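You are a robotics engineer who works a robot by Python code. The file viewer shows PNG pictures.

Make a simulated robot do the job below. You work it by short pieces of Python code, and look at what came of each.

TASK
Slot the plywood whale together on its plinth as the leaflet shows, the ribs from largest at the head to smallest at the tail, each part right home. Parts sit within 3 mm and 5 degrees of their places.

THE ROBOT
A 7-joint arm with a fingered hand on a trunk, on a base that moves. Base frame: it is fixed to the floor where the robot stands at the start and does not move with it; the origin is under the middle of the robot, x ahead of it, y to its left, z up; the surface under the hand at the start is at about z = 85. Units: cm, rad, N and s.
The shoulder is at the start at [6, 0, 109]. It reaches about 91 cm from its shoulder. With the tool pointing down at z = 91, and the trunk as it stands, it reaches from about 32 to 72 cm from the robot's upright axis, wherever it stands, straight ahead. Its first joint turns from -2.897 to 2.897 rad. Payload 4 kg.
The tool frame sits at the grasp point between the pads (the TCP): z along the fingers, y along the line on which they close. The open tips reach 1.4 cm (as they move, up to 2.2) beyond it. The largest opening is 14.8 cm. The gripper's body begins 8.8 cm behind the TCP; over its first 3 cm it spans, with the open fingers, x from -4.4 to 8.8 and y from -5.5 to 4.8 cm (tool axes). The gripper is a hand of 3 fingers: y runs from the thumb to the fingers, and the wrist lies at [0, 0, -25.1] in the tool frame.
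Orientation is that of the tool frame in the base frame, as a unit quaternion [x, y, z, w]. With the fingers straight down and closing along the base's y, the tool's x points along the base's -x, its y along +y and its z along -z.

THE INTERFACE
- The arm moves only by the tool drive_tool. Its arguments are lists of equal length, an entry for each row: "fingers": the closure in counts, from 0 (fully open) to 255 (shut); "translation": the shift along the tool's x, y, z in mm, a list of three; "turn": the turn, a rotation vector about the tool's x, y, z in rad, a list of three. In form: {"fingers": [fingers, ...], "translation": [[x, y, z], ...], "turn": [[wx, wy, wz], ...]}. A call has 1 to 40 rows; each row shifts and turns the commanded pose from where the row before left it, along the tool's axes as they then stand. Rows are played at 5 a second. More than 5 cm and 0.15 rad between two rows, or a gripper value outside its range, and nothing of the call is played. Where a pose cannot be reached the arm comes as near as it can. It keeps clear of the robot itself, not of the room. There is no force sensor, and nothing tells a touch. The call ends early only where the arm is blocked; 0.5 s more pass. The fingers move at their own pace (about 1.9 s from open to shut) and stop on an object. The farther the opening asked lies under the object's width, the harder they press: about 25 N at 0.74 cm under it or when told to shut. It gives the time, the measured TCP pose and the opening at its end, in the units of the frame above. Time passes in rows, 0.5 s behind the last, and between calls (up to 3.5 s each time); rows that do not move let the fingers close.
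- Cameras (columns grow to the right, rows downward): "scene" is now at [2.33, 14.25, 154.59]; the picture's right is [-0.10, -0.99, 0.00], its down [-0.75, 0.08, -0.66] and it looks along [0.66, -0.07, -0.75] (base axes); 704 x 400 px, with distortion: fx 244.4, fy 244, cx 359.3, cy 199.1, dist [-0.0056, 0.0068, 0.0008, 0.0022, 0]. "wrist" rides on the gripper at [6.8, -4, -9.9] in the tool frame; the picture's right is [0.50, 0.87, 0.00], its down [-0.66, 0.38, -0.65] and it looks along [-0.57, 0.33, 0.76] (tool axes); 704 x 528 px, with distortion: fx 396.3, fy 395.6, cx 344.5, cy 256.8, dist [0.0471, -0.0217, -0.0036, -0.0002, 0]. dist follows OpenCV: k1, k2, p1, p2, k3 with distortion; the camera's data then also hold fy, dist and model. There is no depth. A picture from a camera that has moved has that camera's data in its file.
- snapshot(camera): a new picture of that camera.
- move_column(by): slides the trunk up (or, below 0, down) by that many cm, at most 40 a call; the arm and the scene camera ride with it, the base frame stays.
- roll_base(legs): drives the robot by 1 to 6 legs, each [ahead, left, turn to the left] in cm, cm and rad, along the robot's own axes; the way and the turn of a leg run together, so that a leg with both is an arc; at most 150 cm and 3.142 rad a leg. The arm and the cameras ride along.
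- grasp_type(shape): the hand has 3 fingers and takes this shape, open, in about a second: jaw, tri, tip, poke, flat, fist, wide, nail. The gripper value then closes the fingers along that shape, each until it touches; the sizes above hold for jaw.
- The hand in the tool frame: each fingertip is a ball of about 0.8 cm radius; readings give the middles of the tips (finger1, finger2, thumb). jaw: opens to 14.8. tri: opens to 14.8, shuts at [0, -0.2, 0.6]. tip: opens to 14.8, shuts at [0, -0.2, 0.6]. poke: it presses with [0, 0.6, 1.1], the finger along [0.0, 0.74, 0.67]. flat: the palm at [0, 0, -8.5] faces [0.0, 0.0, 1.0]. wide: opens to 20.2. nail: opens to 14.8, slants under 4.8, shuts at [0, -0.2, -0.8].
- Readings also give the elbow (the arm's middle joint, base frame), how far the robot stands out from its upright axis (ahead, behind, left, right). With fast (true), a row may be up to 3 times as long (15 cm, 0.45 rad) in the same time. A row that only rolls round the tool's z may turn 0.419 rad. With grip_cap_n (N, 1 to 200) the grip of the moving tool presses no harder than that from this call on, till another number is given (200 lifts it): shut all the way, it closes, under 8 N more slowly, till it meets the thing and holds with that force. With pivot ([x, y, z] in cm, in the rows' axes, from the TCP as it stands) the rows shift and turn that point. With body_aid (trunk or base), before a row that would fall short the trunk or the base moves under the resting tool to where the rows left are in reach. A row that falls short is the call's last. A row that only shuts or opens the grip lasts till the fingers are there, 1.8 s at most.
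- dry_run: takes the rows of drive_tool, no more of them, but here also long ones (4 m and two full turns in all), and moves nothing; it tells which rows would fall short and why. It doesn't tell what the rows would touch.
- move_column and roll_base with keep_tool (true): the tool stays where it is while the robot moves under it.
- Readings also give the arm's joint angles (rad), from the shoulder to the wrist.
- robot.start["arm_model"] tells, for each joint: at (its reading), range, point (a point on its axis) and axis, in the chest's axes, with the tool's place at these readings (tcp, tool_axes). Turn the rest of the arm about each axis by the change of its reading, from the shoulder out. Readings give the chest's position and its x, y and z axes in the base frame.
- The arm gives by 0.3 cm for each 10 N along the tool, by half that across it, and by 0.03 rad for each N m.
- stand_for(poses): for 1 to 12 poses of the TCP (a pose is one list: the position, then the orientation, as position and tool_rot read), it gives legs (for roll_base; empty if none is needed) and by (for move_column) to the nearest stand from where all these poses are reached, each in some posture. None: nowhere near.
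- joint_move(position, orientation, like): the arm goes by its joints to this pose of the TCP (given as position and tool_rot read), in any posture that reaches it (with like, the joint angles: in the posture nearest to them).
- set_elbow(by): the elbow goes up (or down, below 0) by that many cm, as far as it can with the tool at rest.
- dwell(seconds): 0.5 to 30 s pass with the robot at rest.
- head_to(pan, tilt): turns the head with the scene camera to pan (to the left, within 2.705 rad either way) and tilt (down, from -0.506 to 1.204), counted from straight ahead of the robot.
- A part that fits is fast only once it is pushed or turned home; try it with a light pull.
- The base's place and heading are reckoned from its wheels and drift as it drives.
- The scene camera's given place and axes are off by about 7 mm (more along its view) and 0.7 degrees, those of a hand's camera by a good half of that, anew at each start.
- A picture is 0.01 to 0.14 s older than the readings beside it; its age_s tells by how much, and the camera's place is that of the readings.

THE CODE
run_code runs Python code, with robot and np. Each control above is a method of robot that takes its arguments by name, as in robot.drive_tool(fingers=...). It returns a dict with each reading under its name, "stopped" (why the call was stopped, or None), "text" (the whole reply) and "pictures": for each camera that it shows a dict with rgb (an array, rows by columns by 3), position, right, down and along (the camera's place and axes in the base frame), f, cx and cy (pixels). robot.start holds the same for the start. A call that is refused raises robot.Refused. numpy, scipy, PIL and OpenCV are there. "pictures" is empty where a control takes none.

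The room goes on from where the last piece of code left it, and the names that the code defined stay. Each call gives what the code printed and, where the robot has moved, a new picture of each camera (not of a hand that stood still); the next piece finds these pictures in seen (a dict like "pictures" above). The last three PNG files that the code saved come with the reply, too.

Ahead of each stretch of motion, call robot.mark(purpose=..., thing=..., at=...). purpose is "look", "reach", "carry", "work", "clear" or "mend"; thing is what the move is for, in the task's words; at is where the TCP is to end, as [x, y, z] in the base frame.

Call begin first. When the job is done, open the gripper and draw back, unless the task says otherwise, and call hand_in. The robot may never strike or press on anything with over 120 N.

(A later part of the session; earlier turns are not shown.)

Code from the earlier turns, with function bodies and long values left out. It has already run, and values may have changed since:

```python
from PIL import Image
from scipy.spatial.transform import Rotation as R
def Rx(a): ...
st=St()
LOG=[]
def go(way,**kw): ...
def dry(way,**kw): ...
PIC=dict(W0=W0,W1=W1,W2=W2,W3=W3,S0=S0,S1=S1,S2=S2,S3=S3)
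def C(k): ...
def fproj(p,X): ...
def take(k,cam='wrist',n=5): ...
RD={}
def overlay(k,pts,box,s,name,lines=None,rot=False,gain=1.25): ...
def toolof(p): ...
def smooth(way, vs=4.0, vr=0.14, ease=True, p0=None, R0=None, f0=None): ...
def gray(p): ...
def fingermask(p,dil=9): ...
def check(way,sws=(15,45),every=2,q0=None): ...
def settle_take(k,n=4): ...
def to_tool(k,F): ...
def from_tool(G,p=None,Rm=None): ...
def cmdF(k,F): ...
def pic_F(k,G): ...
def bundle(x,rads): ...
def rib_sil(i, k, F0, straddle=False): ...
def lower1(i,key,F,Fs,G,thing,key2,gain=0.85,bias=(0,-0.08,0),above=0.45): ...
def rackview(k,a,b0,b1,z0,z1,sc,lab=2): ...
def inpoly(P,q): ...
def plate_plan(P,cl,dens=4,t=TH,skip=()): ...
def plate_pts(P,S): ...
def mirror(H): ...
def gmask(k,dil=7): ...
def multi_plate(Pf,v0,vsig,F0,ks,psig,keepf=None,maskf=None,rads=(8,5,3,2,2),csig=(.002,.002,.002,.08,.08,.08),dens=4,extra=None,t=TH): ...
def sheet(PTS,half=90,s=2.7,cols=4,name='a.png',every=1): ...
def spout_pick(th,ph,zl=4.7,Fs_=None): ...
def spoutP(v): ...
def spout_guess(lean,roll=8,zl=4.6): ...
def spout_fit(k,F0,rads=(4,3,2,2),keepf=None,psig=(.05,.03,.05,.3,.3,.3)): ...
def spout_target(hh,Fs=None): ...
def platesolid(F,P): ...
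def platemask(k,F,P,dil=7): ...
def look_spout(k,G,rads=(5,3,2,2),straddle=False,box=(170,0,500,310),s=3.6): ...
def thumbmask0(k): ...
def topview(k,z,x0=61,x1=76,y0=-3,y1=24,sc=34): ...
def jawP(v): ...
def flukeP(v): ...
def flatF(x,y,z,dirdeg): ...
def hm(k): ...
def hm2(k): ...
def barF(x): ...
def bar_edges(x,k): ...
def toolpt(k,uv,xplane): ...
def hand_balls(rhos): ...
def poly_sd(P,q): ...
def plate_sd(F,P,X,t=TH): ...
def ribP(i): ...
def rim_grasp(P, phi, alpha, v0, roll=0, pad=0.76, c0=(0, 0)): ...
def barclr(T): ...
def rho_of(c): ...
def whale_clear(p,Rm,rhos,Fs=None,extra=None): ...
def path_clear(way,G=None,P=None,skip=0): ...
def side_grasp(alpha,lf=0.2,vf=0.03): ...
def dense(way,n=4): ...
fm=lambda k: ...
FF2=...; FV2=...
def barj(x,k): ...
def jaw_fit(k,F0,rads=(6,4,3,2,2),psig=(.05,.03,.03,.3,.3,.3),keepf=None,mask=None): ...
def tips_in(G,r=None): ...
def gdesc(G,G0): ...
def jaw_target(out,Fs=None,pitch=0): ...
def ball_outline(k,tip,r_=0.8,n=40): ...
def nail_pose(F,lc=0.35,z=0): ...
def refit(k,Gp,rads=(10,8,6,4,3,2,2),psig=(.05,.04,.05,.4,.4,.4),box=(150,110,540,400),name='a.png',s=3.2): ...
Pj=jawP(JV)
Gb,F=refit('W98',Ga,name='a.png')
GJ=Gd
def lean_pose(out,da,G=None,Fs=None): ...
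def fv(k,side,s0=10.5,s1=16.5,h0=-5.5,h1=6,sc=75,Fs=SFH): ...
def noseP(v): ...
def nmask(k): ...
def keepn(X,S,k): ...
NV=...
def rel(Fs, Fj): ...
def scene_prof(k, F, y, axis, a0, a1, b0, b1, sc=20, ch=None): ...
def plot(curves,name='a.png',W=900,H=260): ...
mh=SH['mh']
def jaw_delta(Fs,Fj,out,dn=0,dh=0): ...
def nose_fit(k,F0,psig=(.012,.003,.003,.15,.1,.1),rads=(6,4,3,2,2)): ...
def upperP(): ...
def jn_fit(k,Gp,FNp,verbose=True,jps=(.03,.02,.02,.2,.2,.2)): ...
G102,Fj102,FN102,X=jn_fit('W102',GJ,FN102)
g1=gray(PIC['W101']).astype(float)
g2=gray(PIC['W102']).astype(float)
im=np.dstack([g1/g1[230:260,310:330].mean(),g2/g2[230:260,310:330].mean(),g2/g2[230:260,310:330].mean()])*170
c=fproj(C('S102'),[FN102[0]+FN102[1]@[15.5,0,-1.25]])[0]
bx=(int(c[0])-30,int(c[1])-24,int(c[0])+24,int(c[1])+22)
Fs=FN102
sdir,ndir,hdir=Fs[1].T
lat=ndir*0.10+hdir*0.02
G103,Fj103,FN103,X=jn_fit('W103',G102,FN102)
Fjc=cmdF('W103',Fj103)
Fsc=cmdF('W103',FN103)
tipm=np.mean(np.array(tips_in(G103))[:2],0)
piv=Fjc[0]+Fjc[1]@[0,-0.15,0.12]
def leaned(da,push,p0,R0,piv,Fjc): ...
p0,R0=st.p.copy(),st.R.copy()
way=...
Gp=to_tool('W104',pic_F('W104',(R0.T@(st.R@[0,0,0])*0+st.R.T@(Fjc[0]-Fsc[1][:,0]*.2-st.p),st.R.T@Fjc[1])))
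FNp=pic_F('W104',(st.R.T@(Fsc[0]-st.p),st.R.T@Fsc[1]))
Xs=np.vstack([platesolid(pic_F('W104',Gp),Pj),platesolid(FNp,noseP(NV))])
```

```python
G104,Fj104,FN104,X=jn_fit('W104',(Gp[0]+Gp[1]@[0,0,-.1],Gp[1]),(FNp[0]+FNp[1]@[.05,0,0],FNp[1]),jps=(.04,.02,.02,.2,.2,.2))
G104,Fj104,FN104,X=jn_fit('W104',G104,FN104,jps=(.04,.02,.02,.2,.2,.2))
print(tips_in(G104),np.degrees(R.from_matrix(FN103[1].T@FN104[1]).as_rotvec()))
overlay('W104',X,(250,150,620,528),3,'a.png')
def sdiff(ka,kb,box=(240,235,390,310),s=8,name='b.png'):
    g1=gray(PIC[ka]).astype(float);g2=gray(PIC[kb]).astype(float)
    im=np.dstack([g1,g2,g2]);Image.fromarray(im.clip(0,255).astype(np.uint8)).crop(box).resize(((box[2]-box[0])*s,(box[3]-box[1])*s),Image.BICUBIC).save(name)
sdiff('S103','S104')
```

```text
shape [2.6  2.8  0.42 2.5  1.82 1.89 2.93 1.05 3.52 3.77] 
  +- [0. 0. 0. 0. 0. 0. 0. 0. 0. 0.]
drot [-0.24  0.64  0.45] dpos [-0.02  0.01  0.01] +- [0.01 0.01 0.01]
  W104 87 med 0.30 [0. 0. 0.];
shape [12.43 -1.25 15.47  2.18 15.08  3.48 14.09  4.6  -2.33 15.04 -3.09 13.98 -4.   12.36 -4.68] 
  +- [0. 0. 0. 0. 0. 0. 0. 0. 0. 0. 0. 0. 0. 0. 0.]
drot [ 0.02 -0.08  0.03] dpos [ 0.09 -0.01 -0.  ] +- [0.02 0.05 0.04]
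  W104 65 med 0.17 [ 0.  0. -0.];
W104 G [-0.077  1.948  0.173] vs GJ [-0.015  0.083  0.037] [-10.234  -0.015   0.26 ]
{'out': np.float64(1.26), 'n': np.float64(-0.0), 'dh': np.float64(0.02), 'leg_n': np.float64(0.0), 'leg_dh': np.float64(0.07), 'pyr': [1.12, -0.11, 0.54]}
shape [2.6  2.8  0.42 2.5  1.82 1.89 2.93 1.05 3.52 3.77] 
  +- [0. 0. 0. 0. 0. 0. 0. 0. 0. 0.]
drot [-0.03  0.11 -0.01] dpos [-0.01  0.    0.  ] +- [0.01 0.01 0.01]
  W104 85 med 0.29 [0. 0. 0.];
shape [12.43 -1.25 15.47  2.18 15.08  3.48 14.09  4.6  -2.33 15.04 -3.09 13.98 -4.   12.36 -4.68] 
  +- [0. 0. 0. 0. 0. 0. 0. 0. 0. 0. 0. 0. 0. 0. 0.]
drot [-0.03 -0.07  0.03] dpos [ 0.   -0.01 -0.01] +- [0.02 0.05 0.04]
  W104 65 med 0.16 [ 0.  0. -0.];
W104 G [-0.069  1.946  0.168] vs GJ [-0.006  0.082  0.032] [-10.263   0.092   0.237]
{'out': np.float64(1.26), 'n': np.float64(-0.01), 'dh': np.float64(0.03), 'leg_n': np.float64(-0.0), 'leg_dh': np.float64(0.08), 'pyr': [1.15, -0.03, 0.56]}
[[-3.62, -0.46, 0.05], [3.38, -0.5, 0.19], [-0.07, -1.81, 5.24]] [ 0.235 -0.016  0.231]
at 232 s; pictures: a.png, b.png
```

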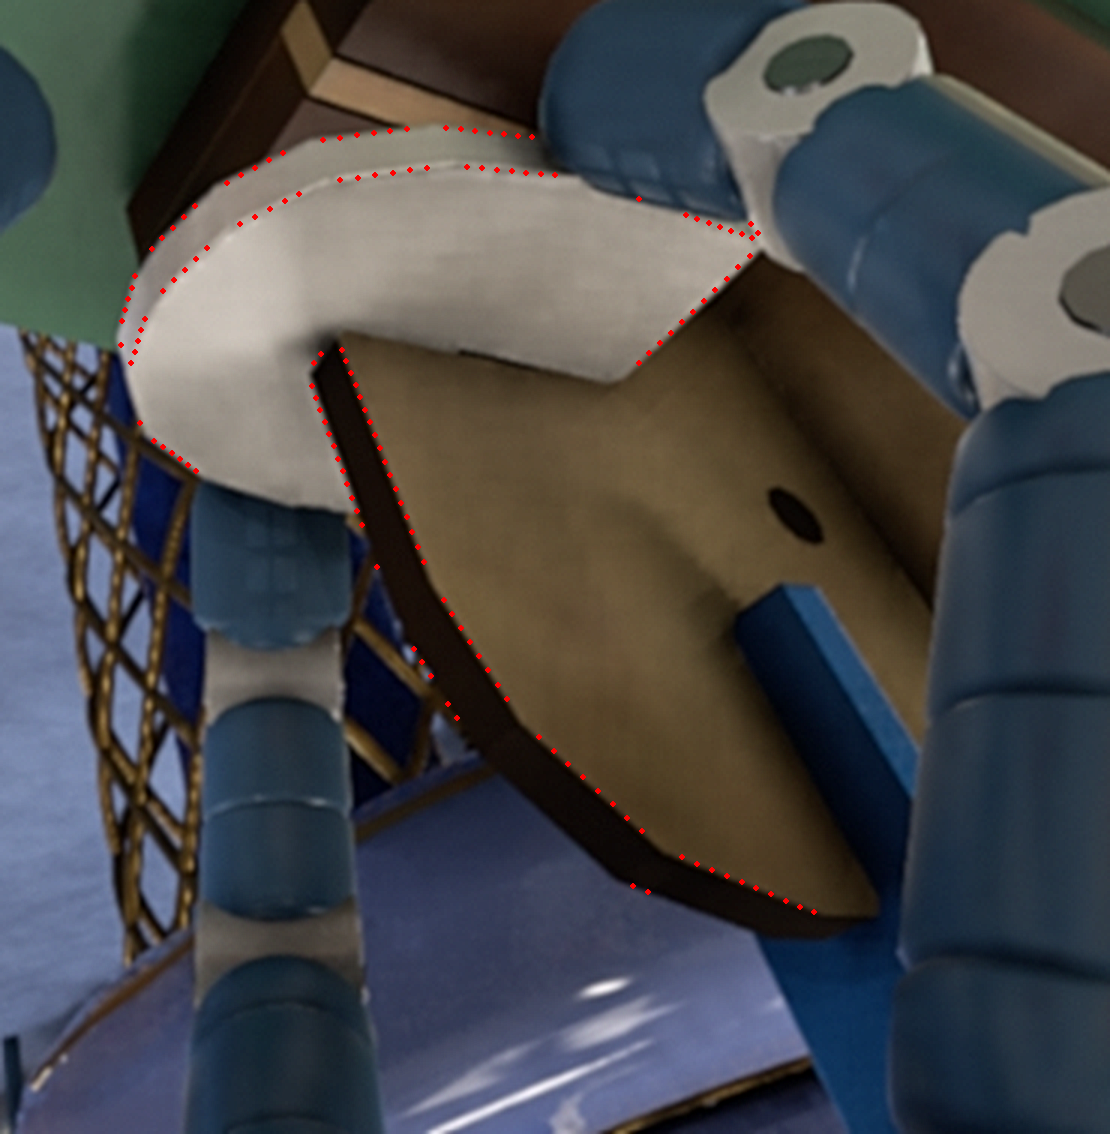

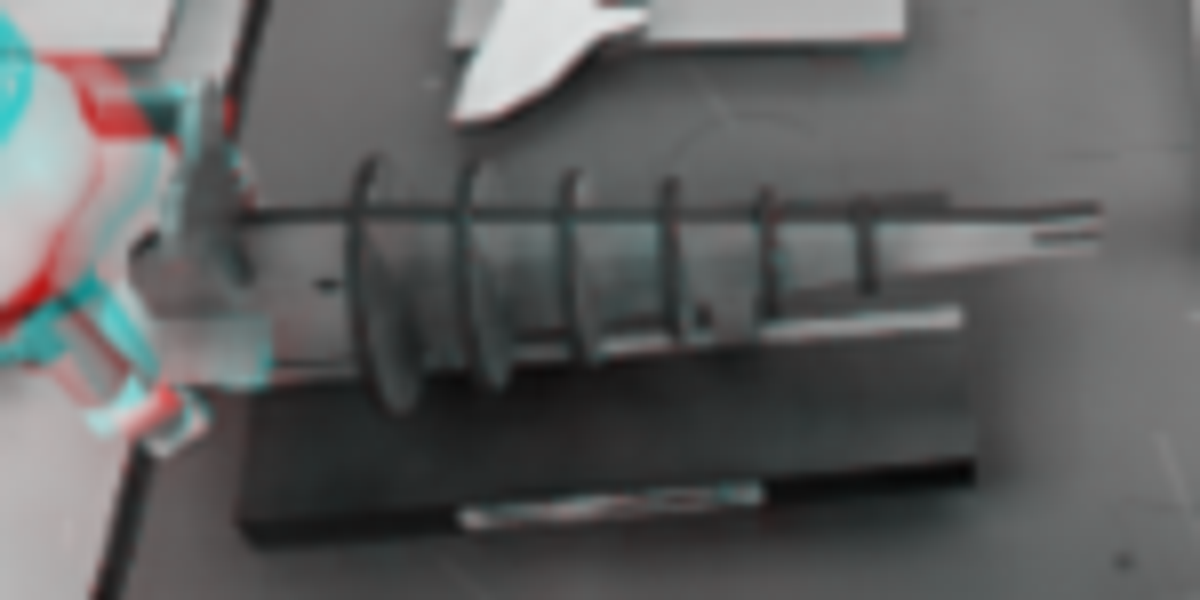

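```python
Fjc=cmdF('W104',Fj104);Fsc=cmdF('W104',FN104);piv=Fjc[0]+Fjc[1]@[0,-0.15,0.12]
p0,R0=st.p.copy(),st.R.copy()
way=[(*leaned(da,pu,p0,R0,piv,Fjc),158,2) for da,pu in [(-.3,0.15),(-.5,0.45),(-.6,0.75),(-.6,1.0),(-.6,1.17),(-.6,1.26)]]
print(whale_clear(way[-1][0],way[-1][1],[3.85,3.85,3.6],Fsc))
r=go(way)
settle_take('W105');take('S105','scene',n=8)
FNp=pic_F('W105',(st.R.T@(Fsc[0]-st.p),st.R.T@Fsc[1]))
G105,Fj105,FN105,X=jn_fit('W105',G104,FNp,jps=(.04,.02,.02,.2,.2,.2))
G105,Fj105,FN105,X=jn_fit('W105',G105,FN105,jps=(.04,.02,.02,.2,.2,.2))
print(tips_in(G105),np.degrees(R.from_matrix(FN104[1].T@FN105[1]).as_rotvec()))
overlay('W105',X,(250,150,620,528),3,'a.png')
overlay('W105',[],(300,220,500,330),6,'c.png',gain=1.6)
sdiff('S104','S105')
```

```text
{'spout': (0.64, 'palm'), 'spine': (1.58, 'f3.0'), 'ribs': (4.34, 'f1.0'), 'table': (5.82, 'f3.0'), 'leaf': (36.67, 'f1.0')}
t 233.9 stopped None pos [51.75, 27.56, 93.47] err [ 0.05   0.058 -0.069] roterr deg [-0.274  0.159  0.278] open 6.06
  q [-1.613, 1.244, -1.234, 1.433, 0.913, 1.398, 1.937] elbow [22.67, 22.14, 124.85] base [14.51, -10.31, 0.002] chest [14.48, -9.96, 115.26] tips [[3.55, 1.77, 0.62], [-3.45, 1.63, 0.57], [-0.01, -3.59, 0.47]]
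shape [2.6  2.8  0.42 2.5  1.82 1.89 2.93 1.05 3.52 3.77] 
  +- [0. 0. 0. 0. 0. 0. 0. 0. 0. 0.]
drot [ 0.05 -0.25 -0.17] dpos [-0.06  0.02  0.04] +- [0.01 0.01 0.01]
  W105 86 med 0.20 [0. 0. 0.];
shape [12.43 -1.25 15.47  2.18 15.08  3.48 14.09  4.6  -2.33 15.04 -3.09 13.98 -4.   12.36 -4.68] 
  +- [0. 0. 0. 0. 0. 0. 0. 0. 0. 0. 0. 0. 0. 0. 0.]
drot [ 0.11 -0.03  0.  ] dpos [-0.04 -0.01 -0.07] +- [0.02 0.05 0.04]
  W105 62 med 0.17 [ 0. -0. -0.];
W105 G [-0.011  1.915  0.139] vs GJ [0.051 0.051 0.003] [-10.209  -0.175   0.093]
{'out': np.float64(0.07), 'n': np.float64(-0.06), 'dh': np.float64(0.11), 'leg_n': np.float64(-0.05), 'leg_dh': np.float64(0.14), 'pyr': [0.63, -0.29, 0.28]}
shape [2.6  2.8  0.42 2.5  1.82 1.89 2.93 1.05 3.52 3.77] 
  +- [0. 0. 0. 0. 0. 0. 0. 0. 0. 0.]
drot [-0.05 -0.02 -0.04] dpos [-0.  0.  0.] +- [0.01 0.01 0.01]
  W105 84 med 0.19 [0. 0. 0.];
shape [12.43 -1.25 15.47  2.18 15.08  3.48 14.09  4.6  -2.33 15.04 -3.09 13.98 -4.   12.36 -4.68] 
  +- [0. 0. 0. 0. 0. 0. 0. 0. 0. 0. 0. 0. 0. 0. 0.]
drot [-0.04 -0.05  0.  ] dpos [-0.    0.   -0.02] +- [0.02 0.05 0.04]
  W105 63 med 0.17 [-0. -0. -0.];
W105 G [-0.007  1.913  0.137] vs GJ [0.055 0.049 0.001] [-10.262  -0.198   0.051]
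{'out': np.float64(0.08), 'n': np.float64(-0.06), 'dh': np.float64(0.11), 'leg_n': np.float64(-0.05), 'leg_dh': np.float64(0.14), 'pyr': [0.63, -0.31, 0.28]}
[[-3.56, -0.49, 0.02], [3.44, -0.51, 0.14], [0.02, -1.83, 5.2]] [ 0.091 -0.065 -0.159]
at 234 s; pictures: scene, wrist, a.png, c.png, b.png
```

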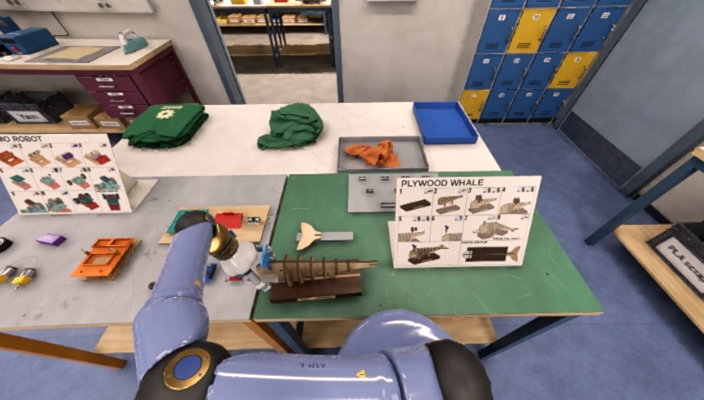

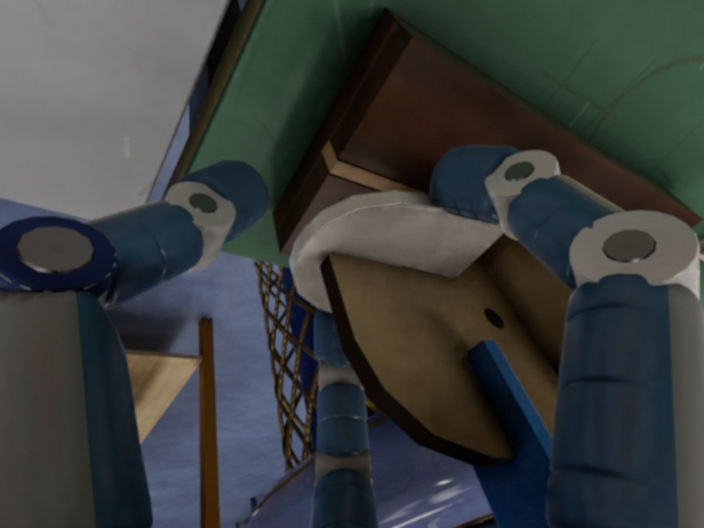

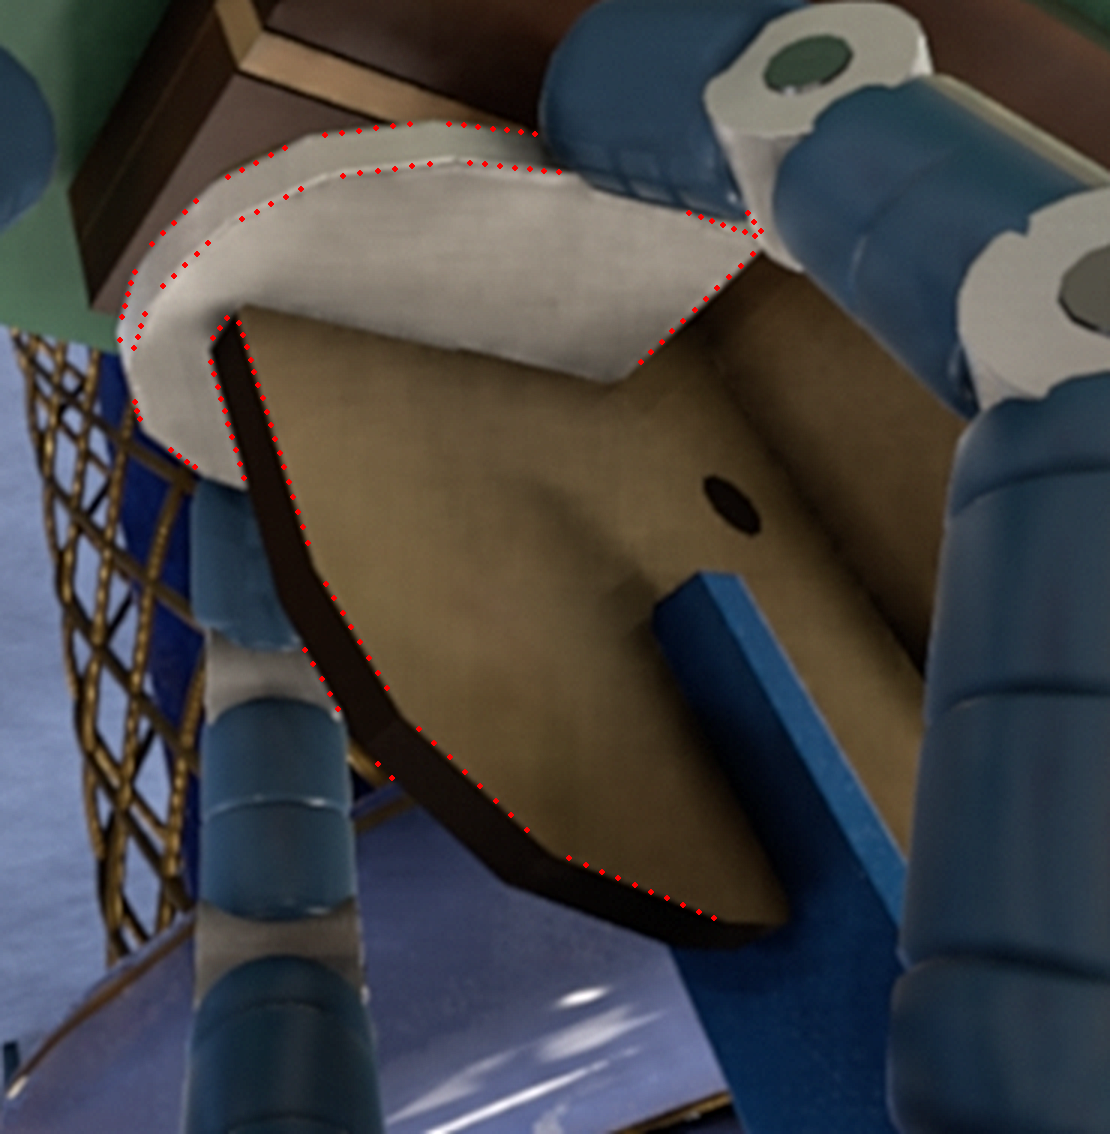

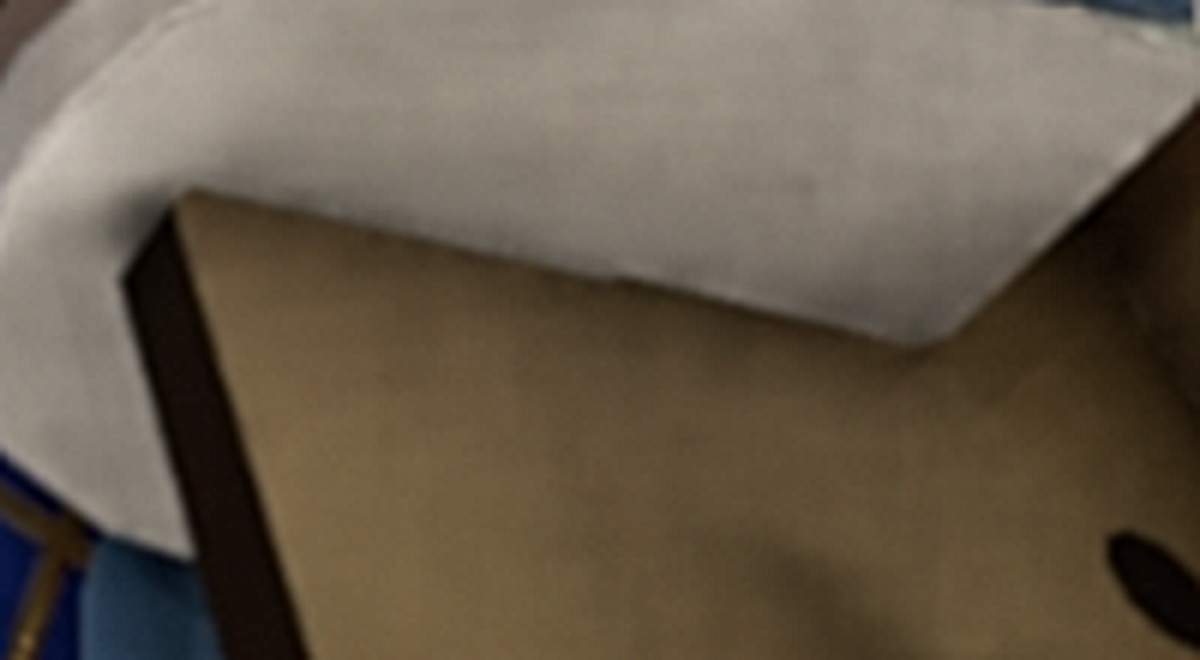

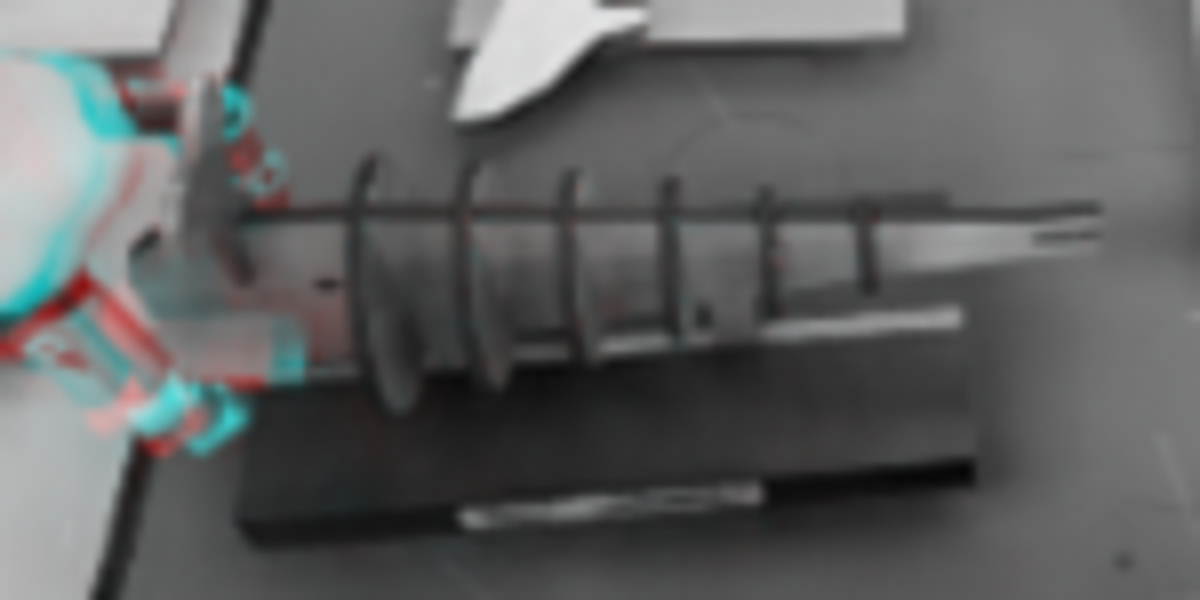

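```python
Fsc=cmdF('W105',FN105)
r=go([(st.p-Fsc[1][:,0]*.15,None,158,2)])
settle_take('W106');take('S106','scene',n=8)
FNp=pic_F('W106',(st.R.T@(Fsc[0]-st.p),st.R.T@Fsc[1]))
G106,Fj106,FN106,X=jn_fit('W106',G105,FNp,jps=(.04,.02,.02,.2,.2,.2))
G106,Fj106,FN106,X=jn_fit('W106',G106,FN106,jps=(.04,.02,.02,.2,.2,.2))
print(tips_in(G106),np.degrees(R.from_matrix(FN105[1].T@FN106[1]).as_rotvec()))
sdiff('W105','W106',box=(260,150,580,480),s=4,name='a.png')
sdiff('S105','S106')
```

```text
t 234.3 stopped None pos [51.68, 27.41, 93.48] err [-0.017  0.058 -0.057] roterr deg [-0.274  0.175  0.391] open 6.05
  q [-1.614, 1.243, -1.234, 1.44, 0.913, 1.395, 1.934] elbow [22.43, 22.47, 125.02] base [14.51, -10.31, 0.002] chest [14.47, -9.95, 115.26] tips [[3.55, 1.77, 0.62], [-3.37, 1.71, 0.52], [-0.01, -3.59, 0.47]]
shape [2.6  2.8  0.42 2.5  1.82 1.89 2.93 1.05 3.52 3.77] 
  +- [0. 0. 0. 0. 0. 0. 0. 0. 0. 0.]
drot [-0.19  0.39 -0.08] dpos [-0.02  0.02  0.1 ] +- [0.01 0.01 0.01]
  W106 84 med 0.23 [0. 0. 0.];
shape [12.43 -1.25 15.47  2.18 15.08  3.48 14.09  4.6  -2.33 15.04 -3.09 13.98 -4.   12.36 -4.68] 
  +- [0. 0. 0. 0. 0. 0. 0. 0. 0. 0. 0. 0. 0. 0. 0.]
drot [-0.23 -0.06 -0.  ] dpos [-0.04 -0.    0.01] +- [0.02 0.05 0.04]
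  W106 62 med 0.15 [-0. -0.  0.];
W106 G [0.012 1.821 0.091] vs GJ [ 0.074 -0.043 -0.045] [-10.455   0.179  -0.06 ]
{'out': np.float64(0.07), 'n': np.float64(-0.08), 'dh': np.float64(0.11), 'leg_n': np.float64(-0.08), 'leg_dh': np.float64(0.13), 'pyr': [0.5, 0.08, 0.44]}
shape [2.6  2.8  0.42 2.5  1.82 1.89 2.93 1.05 3.52 3.77] 
  +- [0. 0. 0. 0. 0. 0. 0. 0. 0. 0.]
drot [ 0.04  0.07 -0.01] dpos [ 0. -0. -0.] +- [0.01 0.01 0.01]
  W106 83 med 0.23 [-0. -0. -0.];
shape [12.43 -1.25 15.47  2.18 15.08  3.48 14.09  4.6  -2.33 15.04 -3.09 13.98 -4.   12.36 -4.68] 
  +- [0. 0. 0. 0. 0. 0. 0. 0. 0. 0. 0. 0. 0. 0. 0.]
drot [-0.05 -0.05 -0.  ] dpos [-0.    0.   -0.01] +- [0.02 0.05 0.04]
  W106 62 med 0.16 [-0. -0. -0.];
W106 G [0.011 1.821 0.092] vs GJ [ 0.073 -0.043 -0.044] [-10.414   0.248  -0.076]
{'out': np.float64(0.07), 'n': np.float64(-0.08), 'dh': np.float64(0.11), 'leg_n': np.float64(-0.08), 'leg_dh': np.float64(0.14), 'pyr': [0.6, 0.15, 0.48]}
[[-3.54, -0.52, -0.11], [3.38, -0.45, -0.0], [0.0, -1.86, 5.09]] [-0.378 -0.139  0.044]
at 234 s; pictures: scene, wrist, a.png, b.png
```

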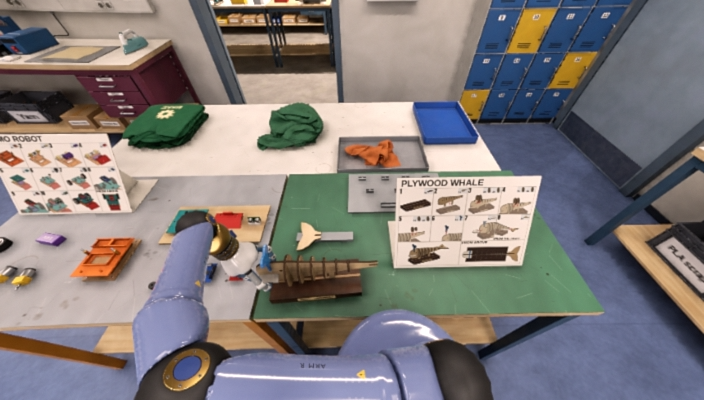

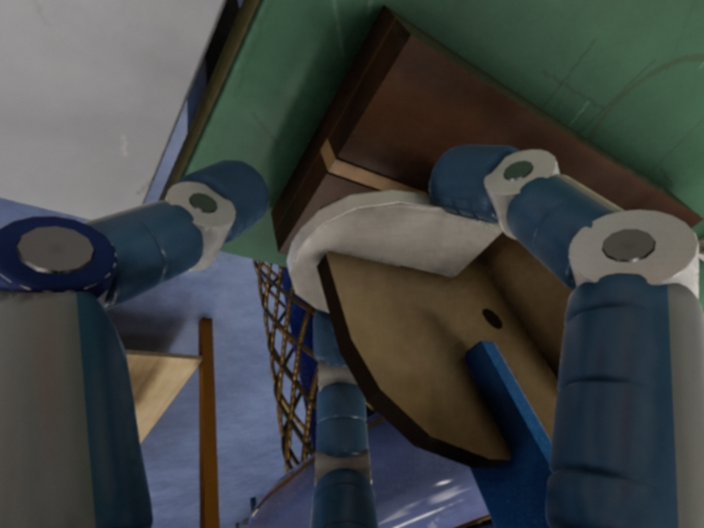

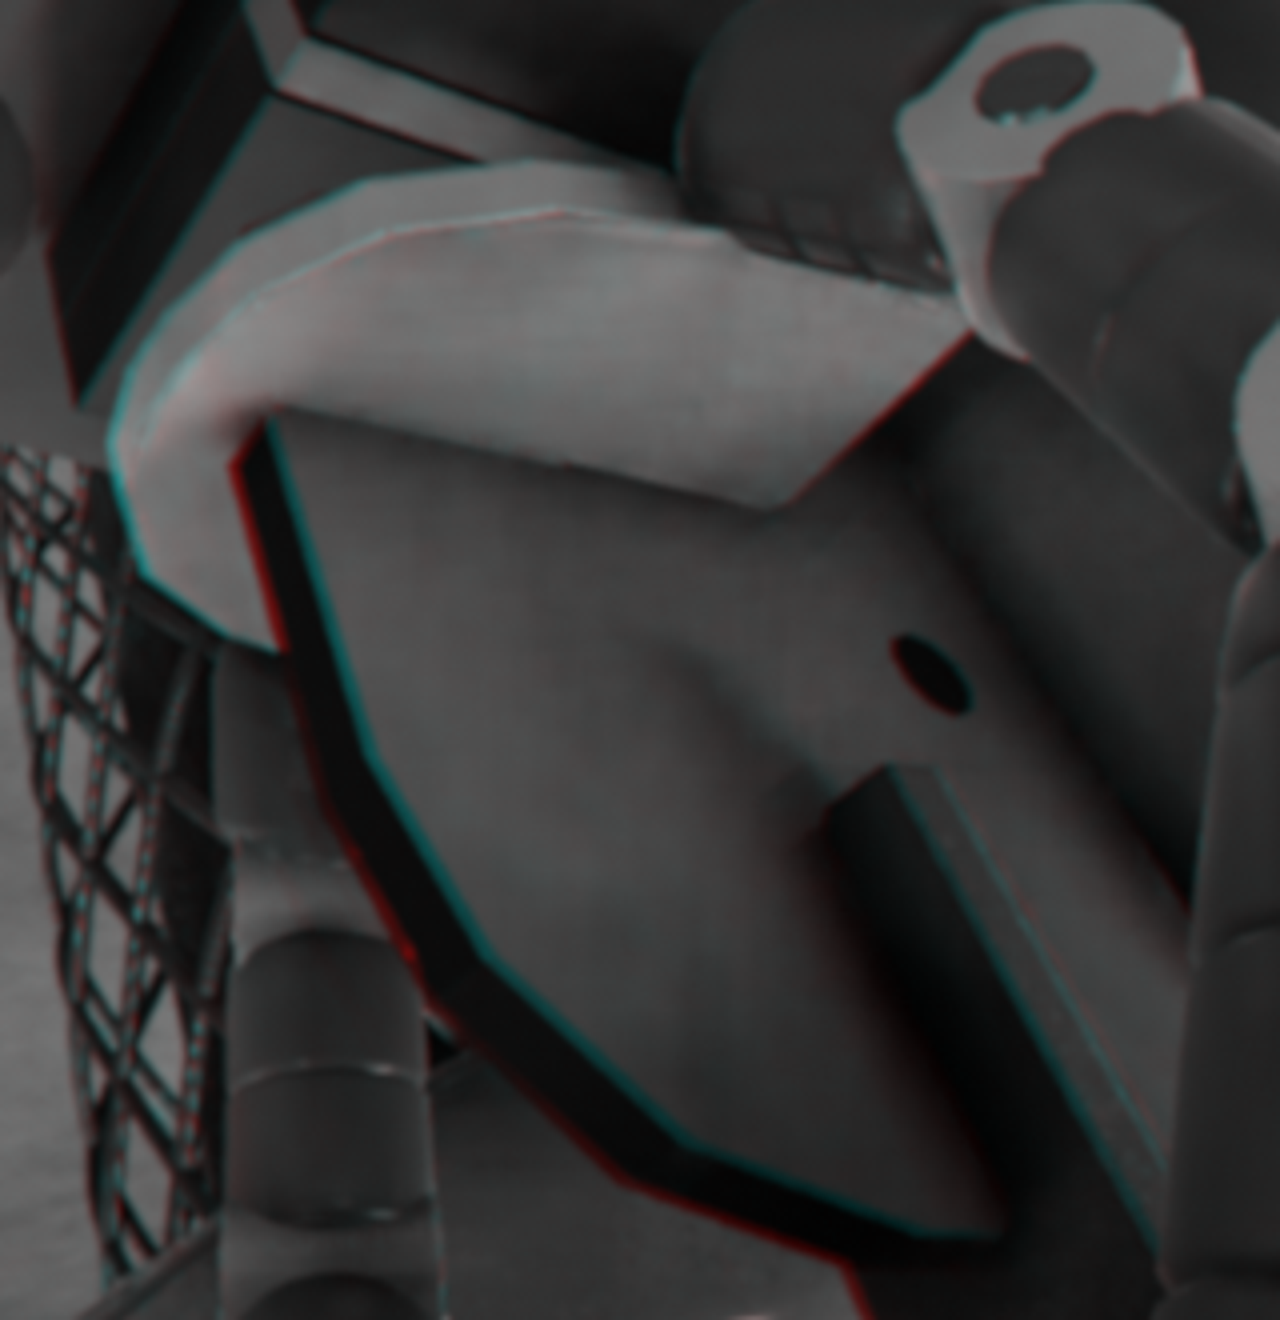

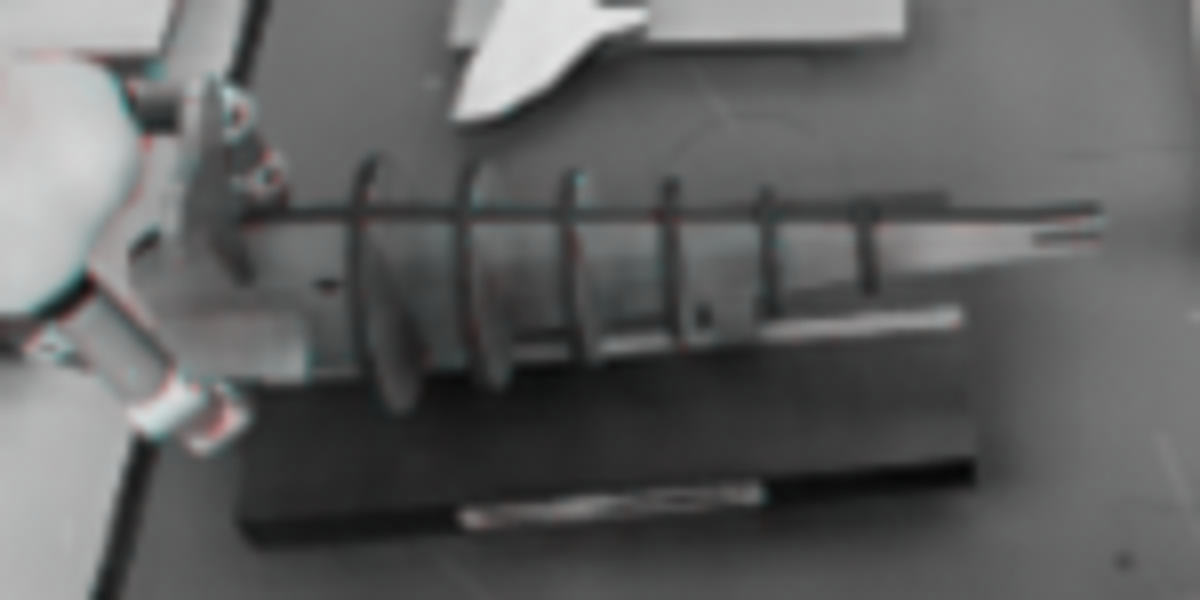

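```python
for k in ['W74','W75','W76','W77']:
    r_=RD[k];print(k,r_['t'],r_['position'],r_['opening'],r_['fingertips'])
i0=[i for i,r_ in enumerate(LOG) if r_ is RD['W74']][0]
for r_ in LOG[i0:i0+7]: print(r_['t'],r_['position'],r_['opening'],r_['fingertips'])
res={}
for k,Gp in [('W75',Gb),('W76',Gb)]:
    F0=from_tool((Gp[0]+[0,0.1,0.5],Gp[1]),*toolof(PIC[k]))
    F,X=jaw_fit(k,F0,rads=(16,12,8,6,4,3,2,2),psig=(.08,.05,.05,.5,.5,.5))
    G=to_tool(k,F);print(k,G[0],np.degrees(R.from_matrix(Gb[1].T@G[1]).as_rotvec()),tips_in(G,RD[k]))
    res[k]=overlay(k,X,(230,120,560,400),2.6,None)
a,b=res['W75'],res['W76']
im=Image.new('RGB',(a.width*2,a.height));im.paste(a,(0,0));im.paste(b,(a.width,0));im.save('a.png')
```

```text
W74 180.7 [67.17, 2.57, 91.42] 8.2 [[4.27, 2.41, 0.68], [-4.31, 2.47, 0.57], [0.02, -4.97, 0.54]]
W75 183.6 [67.06, 2.31, 87.74] 5.74 [[3.32, 1.86, 0.67], [-3.42, 1.91, 0.68], [0.04, -3.62, 0.53]]
W76 184.6 [67.04, 2.24, 88.4] 5.81 [[3.45, 2.01, 0.6], [-3.27, 1.88, 0.64], [0.04, -3.62, 0.53]]
W77 190.6 [51.93, 34.08, 94.13] 5.65 [[3.09, 1.82, 0.59], [-3.01, 1.75, 0.46], [0.04, -3.62, 0.53]]
180.7 [67.17, 2.57, 91.42] 8.2 [[4.27, 2.41, 0.68], [-4.31, 2.47, 0.57], [0.02, -4.97, 0.54]]
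183.6 [67.06, 2.31, 87.74] 5.74 [[3.32, 1.86, 0.67], [-3.42, 1.91, 0.68], [0.04, -3.62, 0.53]]
184.6 [67.04, 2.24, 88.4] 5.81 [[3.45, 2.01, 0.6], [-3.27, 1.88, 0.64], [0.04, -3.62, 0.53]]
190.6 [51.93, 34.08, 94.13] 5.65 [[3.09, 1.82, 0.59], [-3.01, 1.75, 0.46], [0.04, -3.62, 0.53]]
191.5 [51.93, 34.1, 94.12] 13.93 [[7.07, 4.06, 0.59], [-6.81, 3.89, 0.71], [-0.06, -7.93, 0.69]]
195.9 [73.8, 5.26, 90.5] 7.22 [[3.79, 2.2, 0.56], [-3.74, 2.14, 0.64], [0.03, -4.36, 0.63]]
196.7 [73.83, 5.27, 89.01] 6.07 [[3.12, 1.99, -0.12], [-3.23, 1.91, -0.09], [-0.01, -3.68, -0.06]]
shape [2.6  2.8  0.42 2.5  1.82 1.89 2.93 1.05 3.52 3.77] 
  +- [0. 0. 0. 0. 0. 0. 0. 0. 0. 0.]
drot [-0.7   1.18 -0.32] dpos [ 0.03 -0.06 -0.16] +- [0.01 0.01 0.01]
  W75 140 med 0.19 [ 0.  0. -0.];
W75 [-0.091  2.125  0.699] [-0.698  1.183 -0.322] [[-3.42, -0.0, 0.19], [3.32, 0.0, 0.29], [-0.26, -0.4, 5.73]]
shape [2.6  2.8  0.42 2.5  1.82 1.89 2.93 1.05 3.52 3.77] 
  +- [0. 0. 0. 0. 0. 0. 0. 0. 0. 0.]
drot [-0.52  0.96 -0.53] dpos [-0.04 -0.11 -0.08] +- [0.01 0.01 0.01]
  W76 150 med 0.17 [-0.  0. -0.];
W76 [-0.024  2.044  0.742] [-0.525  0.962 -0.529] [[-3.48, 0.12, -0.02], [3.24, 0.1, 0.23], [-0.16, -0.33, 5.66]]
at 234 s; pictures: a.png
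```

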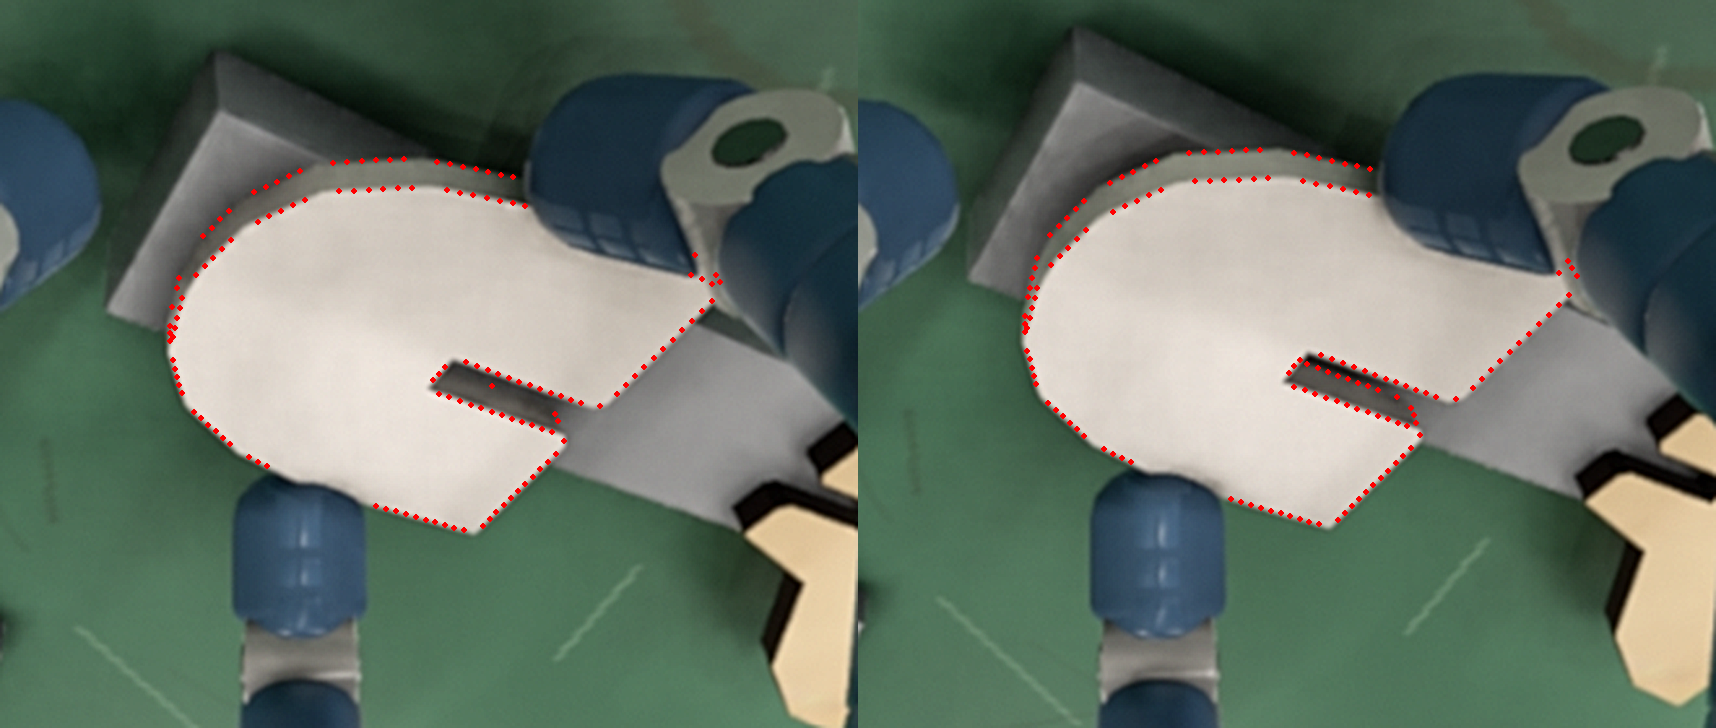

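```python
Pf=flukeP(FV2)
def polyc(P):
    x,y=P.T;x1,y1=np.roll(x,-1),np.roll(y,-1);c=x*y1-x1*y;A=c.sum()/2;return A,((x+x1)*c).sum()/6/A,((y+y1)*c).sum()/6/A
print('fluke area,com',polyc(Pf))
def tri_pose(F,lc,v):
    # hand upright over plate frame F, thumb toward +l, tip centres v above mid-plane
    R0=np.c_[[0,0,0.],[0,0,-1.],[0,-1.,0]];R0[:,0]=np.cross(R0[:,1],R0[:,2])
    return F[0]+F[1]@[0,v+0.58,lc],F[1]@R0
FFl=flatF(*FF2[0],84.5)
fp,fR=tri_pose(FFl,1.7,0.35);print(fp,np.degrees(R.from_matrix(fR@st.R.T).as_rotvec()))
JHOME=cmdF('W106',Fj106);Fsc=cmdF('W106',FN106);sdir=Fsc[1][:,0]
p0,R0=st.p.copy(),st.R.copy()
Rmid=R.from_rotvec(R.from_matrix(fR@R0.T).as_rotvec()*0.5).as_matrix()@R0
w_open=[(p0,None,140,2),(p0,None,112,2)]
way=smooth([(p0+sdir*2.5+[0,0,.2],R0,112),(p0+sdir*6.2+[1.2,0,.6],Rmid,112),((60,35.0,94.0),fR,125),((67.5,26,92.8),fR,150),(fp+[0,0.5,3.4],fR,155),(fp+[0,0,2.2],fR,155)],vs=3.2,vr=0.14,f0=112)
print(len(way));path_clear(way)
for w in way:
    H,rh,lab=hand_balls(rho_of(w[2]));X=w[0]+H@w[1].T
    dj=plate_sd(JHOME,Pj,X)-rh;df=plate_sd(FFl,Pf,X)-rh
    print(np.round(w[0],1),w[2],'jaw',dj.min().round(2),'fluke',df.min().round(2),whale_clear(w[0],w[1],rho_of(w[2]),Fsc))
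dry(w_open+way);check(way)
```

```text
fluke area,com (np.float64(49.144609836220795), np.float64(2.1461394787929518e-17), np.float64(2.4932890984764016))
[67.967 15.396 88.106] [16.028 -0.884 -4.132]
13
{'spout': (2.15, 'palm', 0), 'spine': (2.6, 'f2.1', 3), 'ribs': (5.26, 'f2.0', 0), 'table': (3.56, 'f1.0', 12), 'leaf': (23.64, 'palm', 12)}
[51.7 28.9 93.7] 112 jaw 0.73 fluke 10.36 {'spout': (2.18, 'palm'), 'spine': (3.03, 'palm'), 'ribs': (5.31, 'f1.0'), 'table': (5.57, 'f3.0'), 'leaf': (37.53, 'f1.0')}
[52.2 32.  94. ] 112 jaw 1.51 fluke 12.24 {'spout': (4.72, 'palm'), 'spine': (2.91, 'f2.0'), 'ribs': (8.36, 'f1.0'), 'table': (6.2, 'f3.0'), 'leaf': (40.55, 'f1.0')}
[54.1 34.1 94.2] 113 jaw 2.12 fluke 12.98 {'spout': (5.63, 'palm'), 'spine': (2.84, 'f2.0'), 'ribs': (10.16, 'f2.1'), 'table': (6.96, 'f3.0'), 'leaf': (41.93, 'f1.1')}
[57.2 34.8 94.1] 119 jaw 2.55 fluke 12.9 {'spout': (6.04, 'palm'), 'spine': (2.63, 'f2.1'), 'ribs': (10.64, 'f2.1'), 'table': (7.22, 'f3.0'), 'leaf': (42.26, 'f1.1')}
[60.3 35.  94. ] 126 jaw 3.95 fluke 13.12 {'spout': (6.61, 'f2.1'), 'spine': (3.44, 'f2.1'), 'ribs': (10.88, 'f2.1'), 'table': (7.23, 'f1.0'), 'leaf': (42.61, 'f1.1')}
[63.1 33.6 93.7] 134 jaw 4.72 fluke 12.34 {'spout': (6.5, 'f2.1'), 'spine': (4.63, 'f2.1'), 'ribs': (9.76, 'f2.1'), 'table': (6.98, 'f1.0'), 'leaf': (41.3, 'palm')}
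[65.2 31.2 93.4] 141 jaw 5.51 fluke 10.34 {'spout': (6.6, 'f2.1'), 'spine': (6.25, 'f2.1'), 'ribs': (8.22, 'f2.1'), 'table': (6.69, 'f1.0'), 'leaf': (39.05, 'palm')}
[66.8 28.5 93.1] 146 jaw 6.41 fluke 7.89 {'spout': (7.2, 'f2.2'), 'spine': (7.95, 'f2.1'), 'ribs': (6.87, 'f2.1'), 'table': (6.36, 'f1.0'), 'leaf': (36.47, 'palm')}
[67.5 25.5 92.7] 150 jaw 7.03 fluke 5.56 {'spout': (7.96, 'f2.2'), 'spine': (8.85, 'f2.1'), 'ribs': (5.77, 'f2.1'), 'table': (5.99, 'f1.0'), 'leaf': (33.55, 'palm')}
[67.8 22.4 92.5] 153 jaw 7.74 fluke 3.83 {'spout': (8.65, 'palm'), 'spine': (9.18, 'f2.1'), 'ribs': (5.41, 'f2.1'), 'table': (5.75, 'f1.0'), 'leaf': (30.44, 'palm')}
[67.9 19.2 92.2] 154 jaw 9.31 fluke 3.37 {'spout': (9.22, 'palm'), 'spine': (9.4, 'f2.1'), 'ribs': (6.09, 'f2.1'), 'table': (5.49, 'f1.0'), 'leaf': (27.34, 'palm')}
[68.  16.1 91.6] 155 jaw 11.33 fluke 2.76 {'spout': (10.48, 'palm'), 'spine': (9.56, 'f2.1'), 'ribs': (6.55, 'f2.1'), 'table': (4.87, 'f1.0'), 'leaf': (24.32, 'palm')}
[68.  15.4 90.3] 155 jaw 11.72 fluke 1.63 {'spout': (11.05, 'palm'), 'spine': (9.57, 'f2.1'), 'ribs': (6.58, 'f2.1'), 'table': (3.56, 'f1.0'), 'leaf': (23.64, 'palm')}
15 rows: every row is in reach
fingertips at the last pose, as now bent (base frame): [[71.3, 13.3, 89.7], [64.4, 14.0, 89.8], [68.3, 19.0, 89.8]]
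sw 15 arm clr 24.7 hand clr 23.0 ikerr 0.00 maxreach 60.9 q [-0.714  0.879 -0.343  1.472  0.352  0.851  1.919]
sw 45 arm clr 25.0 hand clr 23.0 ikerr 0.00 maxreach 60.9 q [-1.046  1.085 -0.927  1.472  0.94   1.068  1.573]
at 234 s; pictures: scene, wrist
```

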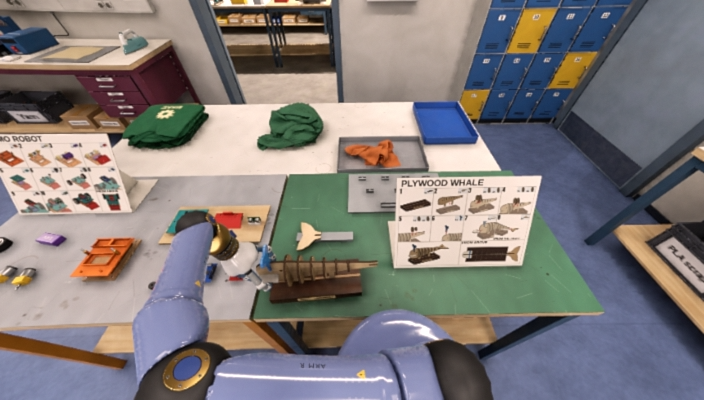

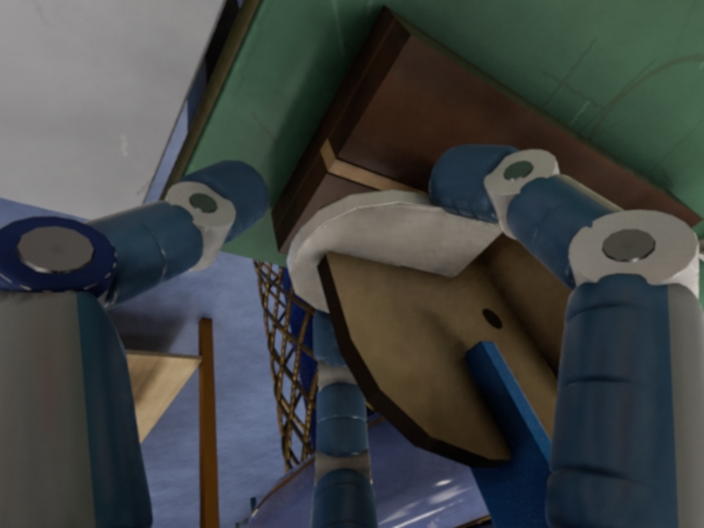

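```python
print(whale_clear(p0,R0,rho_of(112),Fsc))
robot.mark(purpose='clear',thing='jaw',at=(p0+sdir*6.2+[1.2,0,.6]).round(1).tolist())
r=go(w_open)
settle_take('W107');take('S107','scene',n=8)
FNp=pic_F('W107',(st.R.T@(Fsc[0]-st.p),st.R.T@Fsc[1]))
G107,Fj107,FN107,X=jn_fit('W107',G106,FNp,jps=(.04,.02,.02,.2,.2,.2))
G107,Fj107,FN107,X=jn_fit('W107',G107,FN107,jps=(.04,.02,.02,.2,.2,.2))
overlay('W107',X,(250,150,620,528),3,'a.png')
sdiff('S103','S107')
```

```text
{'spout': (0.61, 'palm'), 'spine': (2.43, 'palm'), 'ribs': (3.74, 'f2.0'), 'table': (5.43, 'f3.0'), 'leaf': (35.95, 'f1.0')}
t 235.6 stopped None pos [51.74, 27.3, 93.5] err [ 0.043 -0.052 -0.037] roterr deg [-0.274  0.159  0.278] open 8.23
  q [-1.614, 1.243, -1.234, 1.442, 0.913, 1.395, 1.932] elbow [22.43, 22.47, 125.02] base [14.51, -10.32, 0.002] chest [14.48, -9.97, 115.26] tips [[4.37, 2.46, 0.65], [-4.16, 2.43, 0.58], [-0.04, -4.83, 0.62]]
shape [2.6  2.8  0.42 2.5  1.82 1.89 2.93 1.05 3.52 3.77] 
  +- [0. 0. 0. 0. 0. 0. 0. 0. 0. 0.]
drot [0.82 0.35 0.32] dpos [ 0.1  -0.03  0.03] +- [0.01 0.01 0.01]
  W107 110 med 0.38 [-0.  0. -0.];
shape [12.43 -1.25 15.47  2.18 15.08  3.48 14.09  4.6  -2.33 15.04 -3.09 13.98 -4.   12.36 -4.68] 
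  +- [0. 0. 0. 0. 0. 0. 0. 0. 0. 0. 0. 0. 0. 0. 0.]
drot [-0.17 -0.06  0.02] dpos [ 0.08  0.03 -0.  ] +- [0.02 0.05 0.04]
  W107 60 med 0.17 [-0.  0. -0.];
W107 G [-0.086  1.782  0.116] vs GJ [-0.024 -0.082 -0.02 ] [-9.597  0.622  0.206]
{'out': np.float64(0.02), 'n': np.float64(-0.01), 'dh': np.float64(0.07), 'leg_n': np.float64(-0.03), 'leg_dh': np.float64(0.14), 'pyr': [1.47, 0.48, 0.96]}
shape [2.6  2.8  0.42 2.5  1.82 1.89 2.93 1.05 3.52 3.77] 
  +- [0. 0. 0. 0. 0. 0. 0. 0. 0. 0.]
drot [0.46 0.32 0.54] dpos [ 0.02 -0.01 -0.02] +- [0.01 0.01 0.01]
  W107 110 med 0.43 [-0. -0. -0.];
shape [12.43 -1.25 15.47  2.18 15.08  3.48 14.09  4.6  -2.33 15.04 -3.09 13.98 -4.   12.36 -4.68] 
  +- [0. 0. 0. 0. 0. 0. 0. 0. 0. 0. 0. 0. 0. 0. 0.]
drot [-0.05 -0.05 -0.  ] dpos [ 0.    0.   -0.01] +- [0.02 0.05 0.04]
  W107 60 med 0.17 [ 0.  0. -0.];
W107 G [-0.106  1.8    0.136] vs GJ [-0.044 -0.064 -0.   ] [-9.137  0.99   0.72 ]
{'out': np.float64(-0.0), 'n': np.float64(0.01), 'dh': np.float64(0.06), 'leg_n': np.float64(-0.02), 'leg_dh': np.float64(0.15), 'pyr': [1.98, 0.8, 1.56]}
at 236 s; pictures: scene, wrist, a.png, b.png
```

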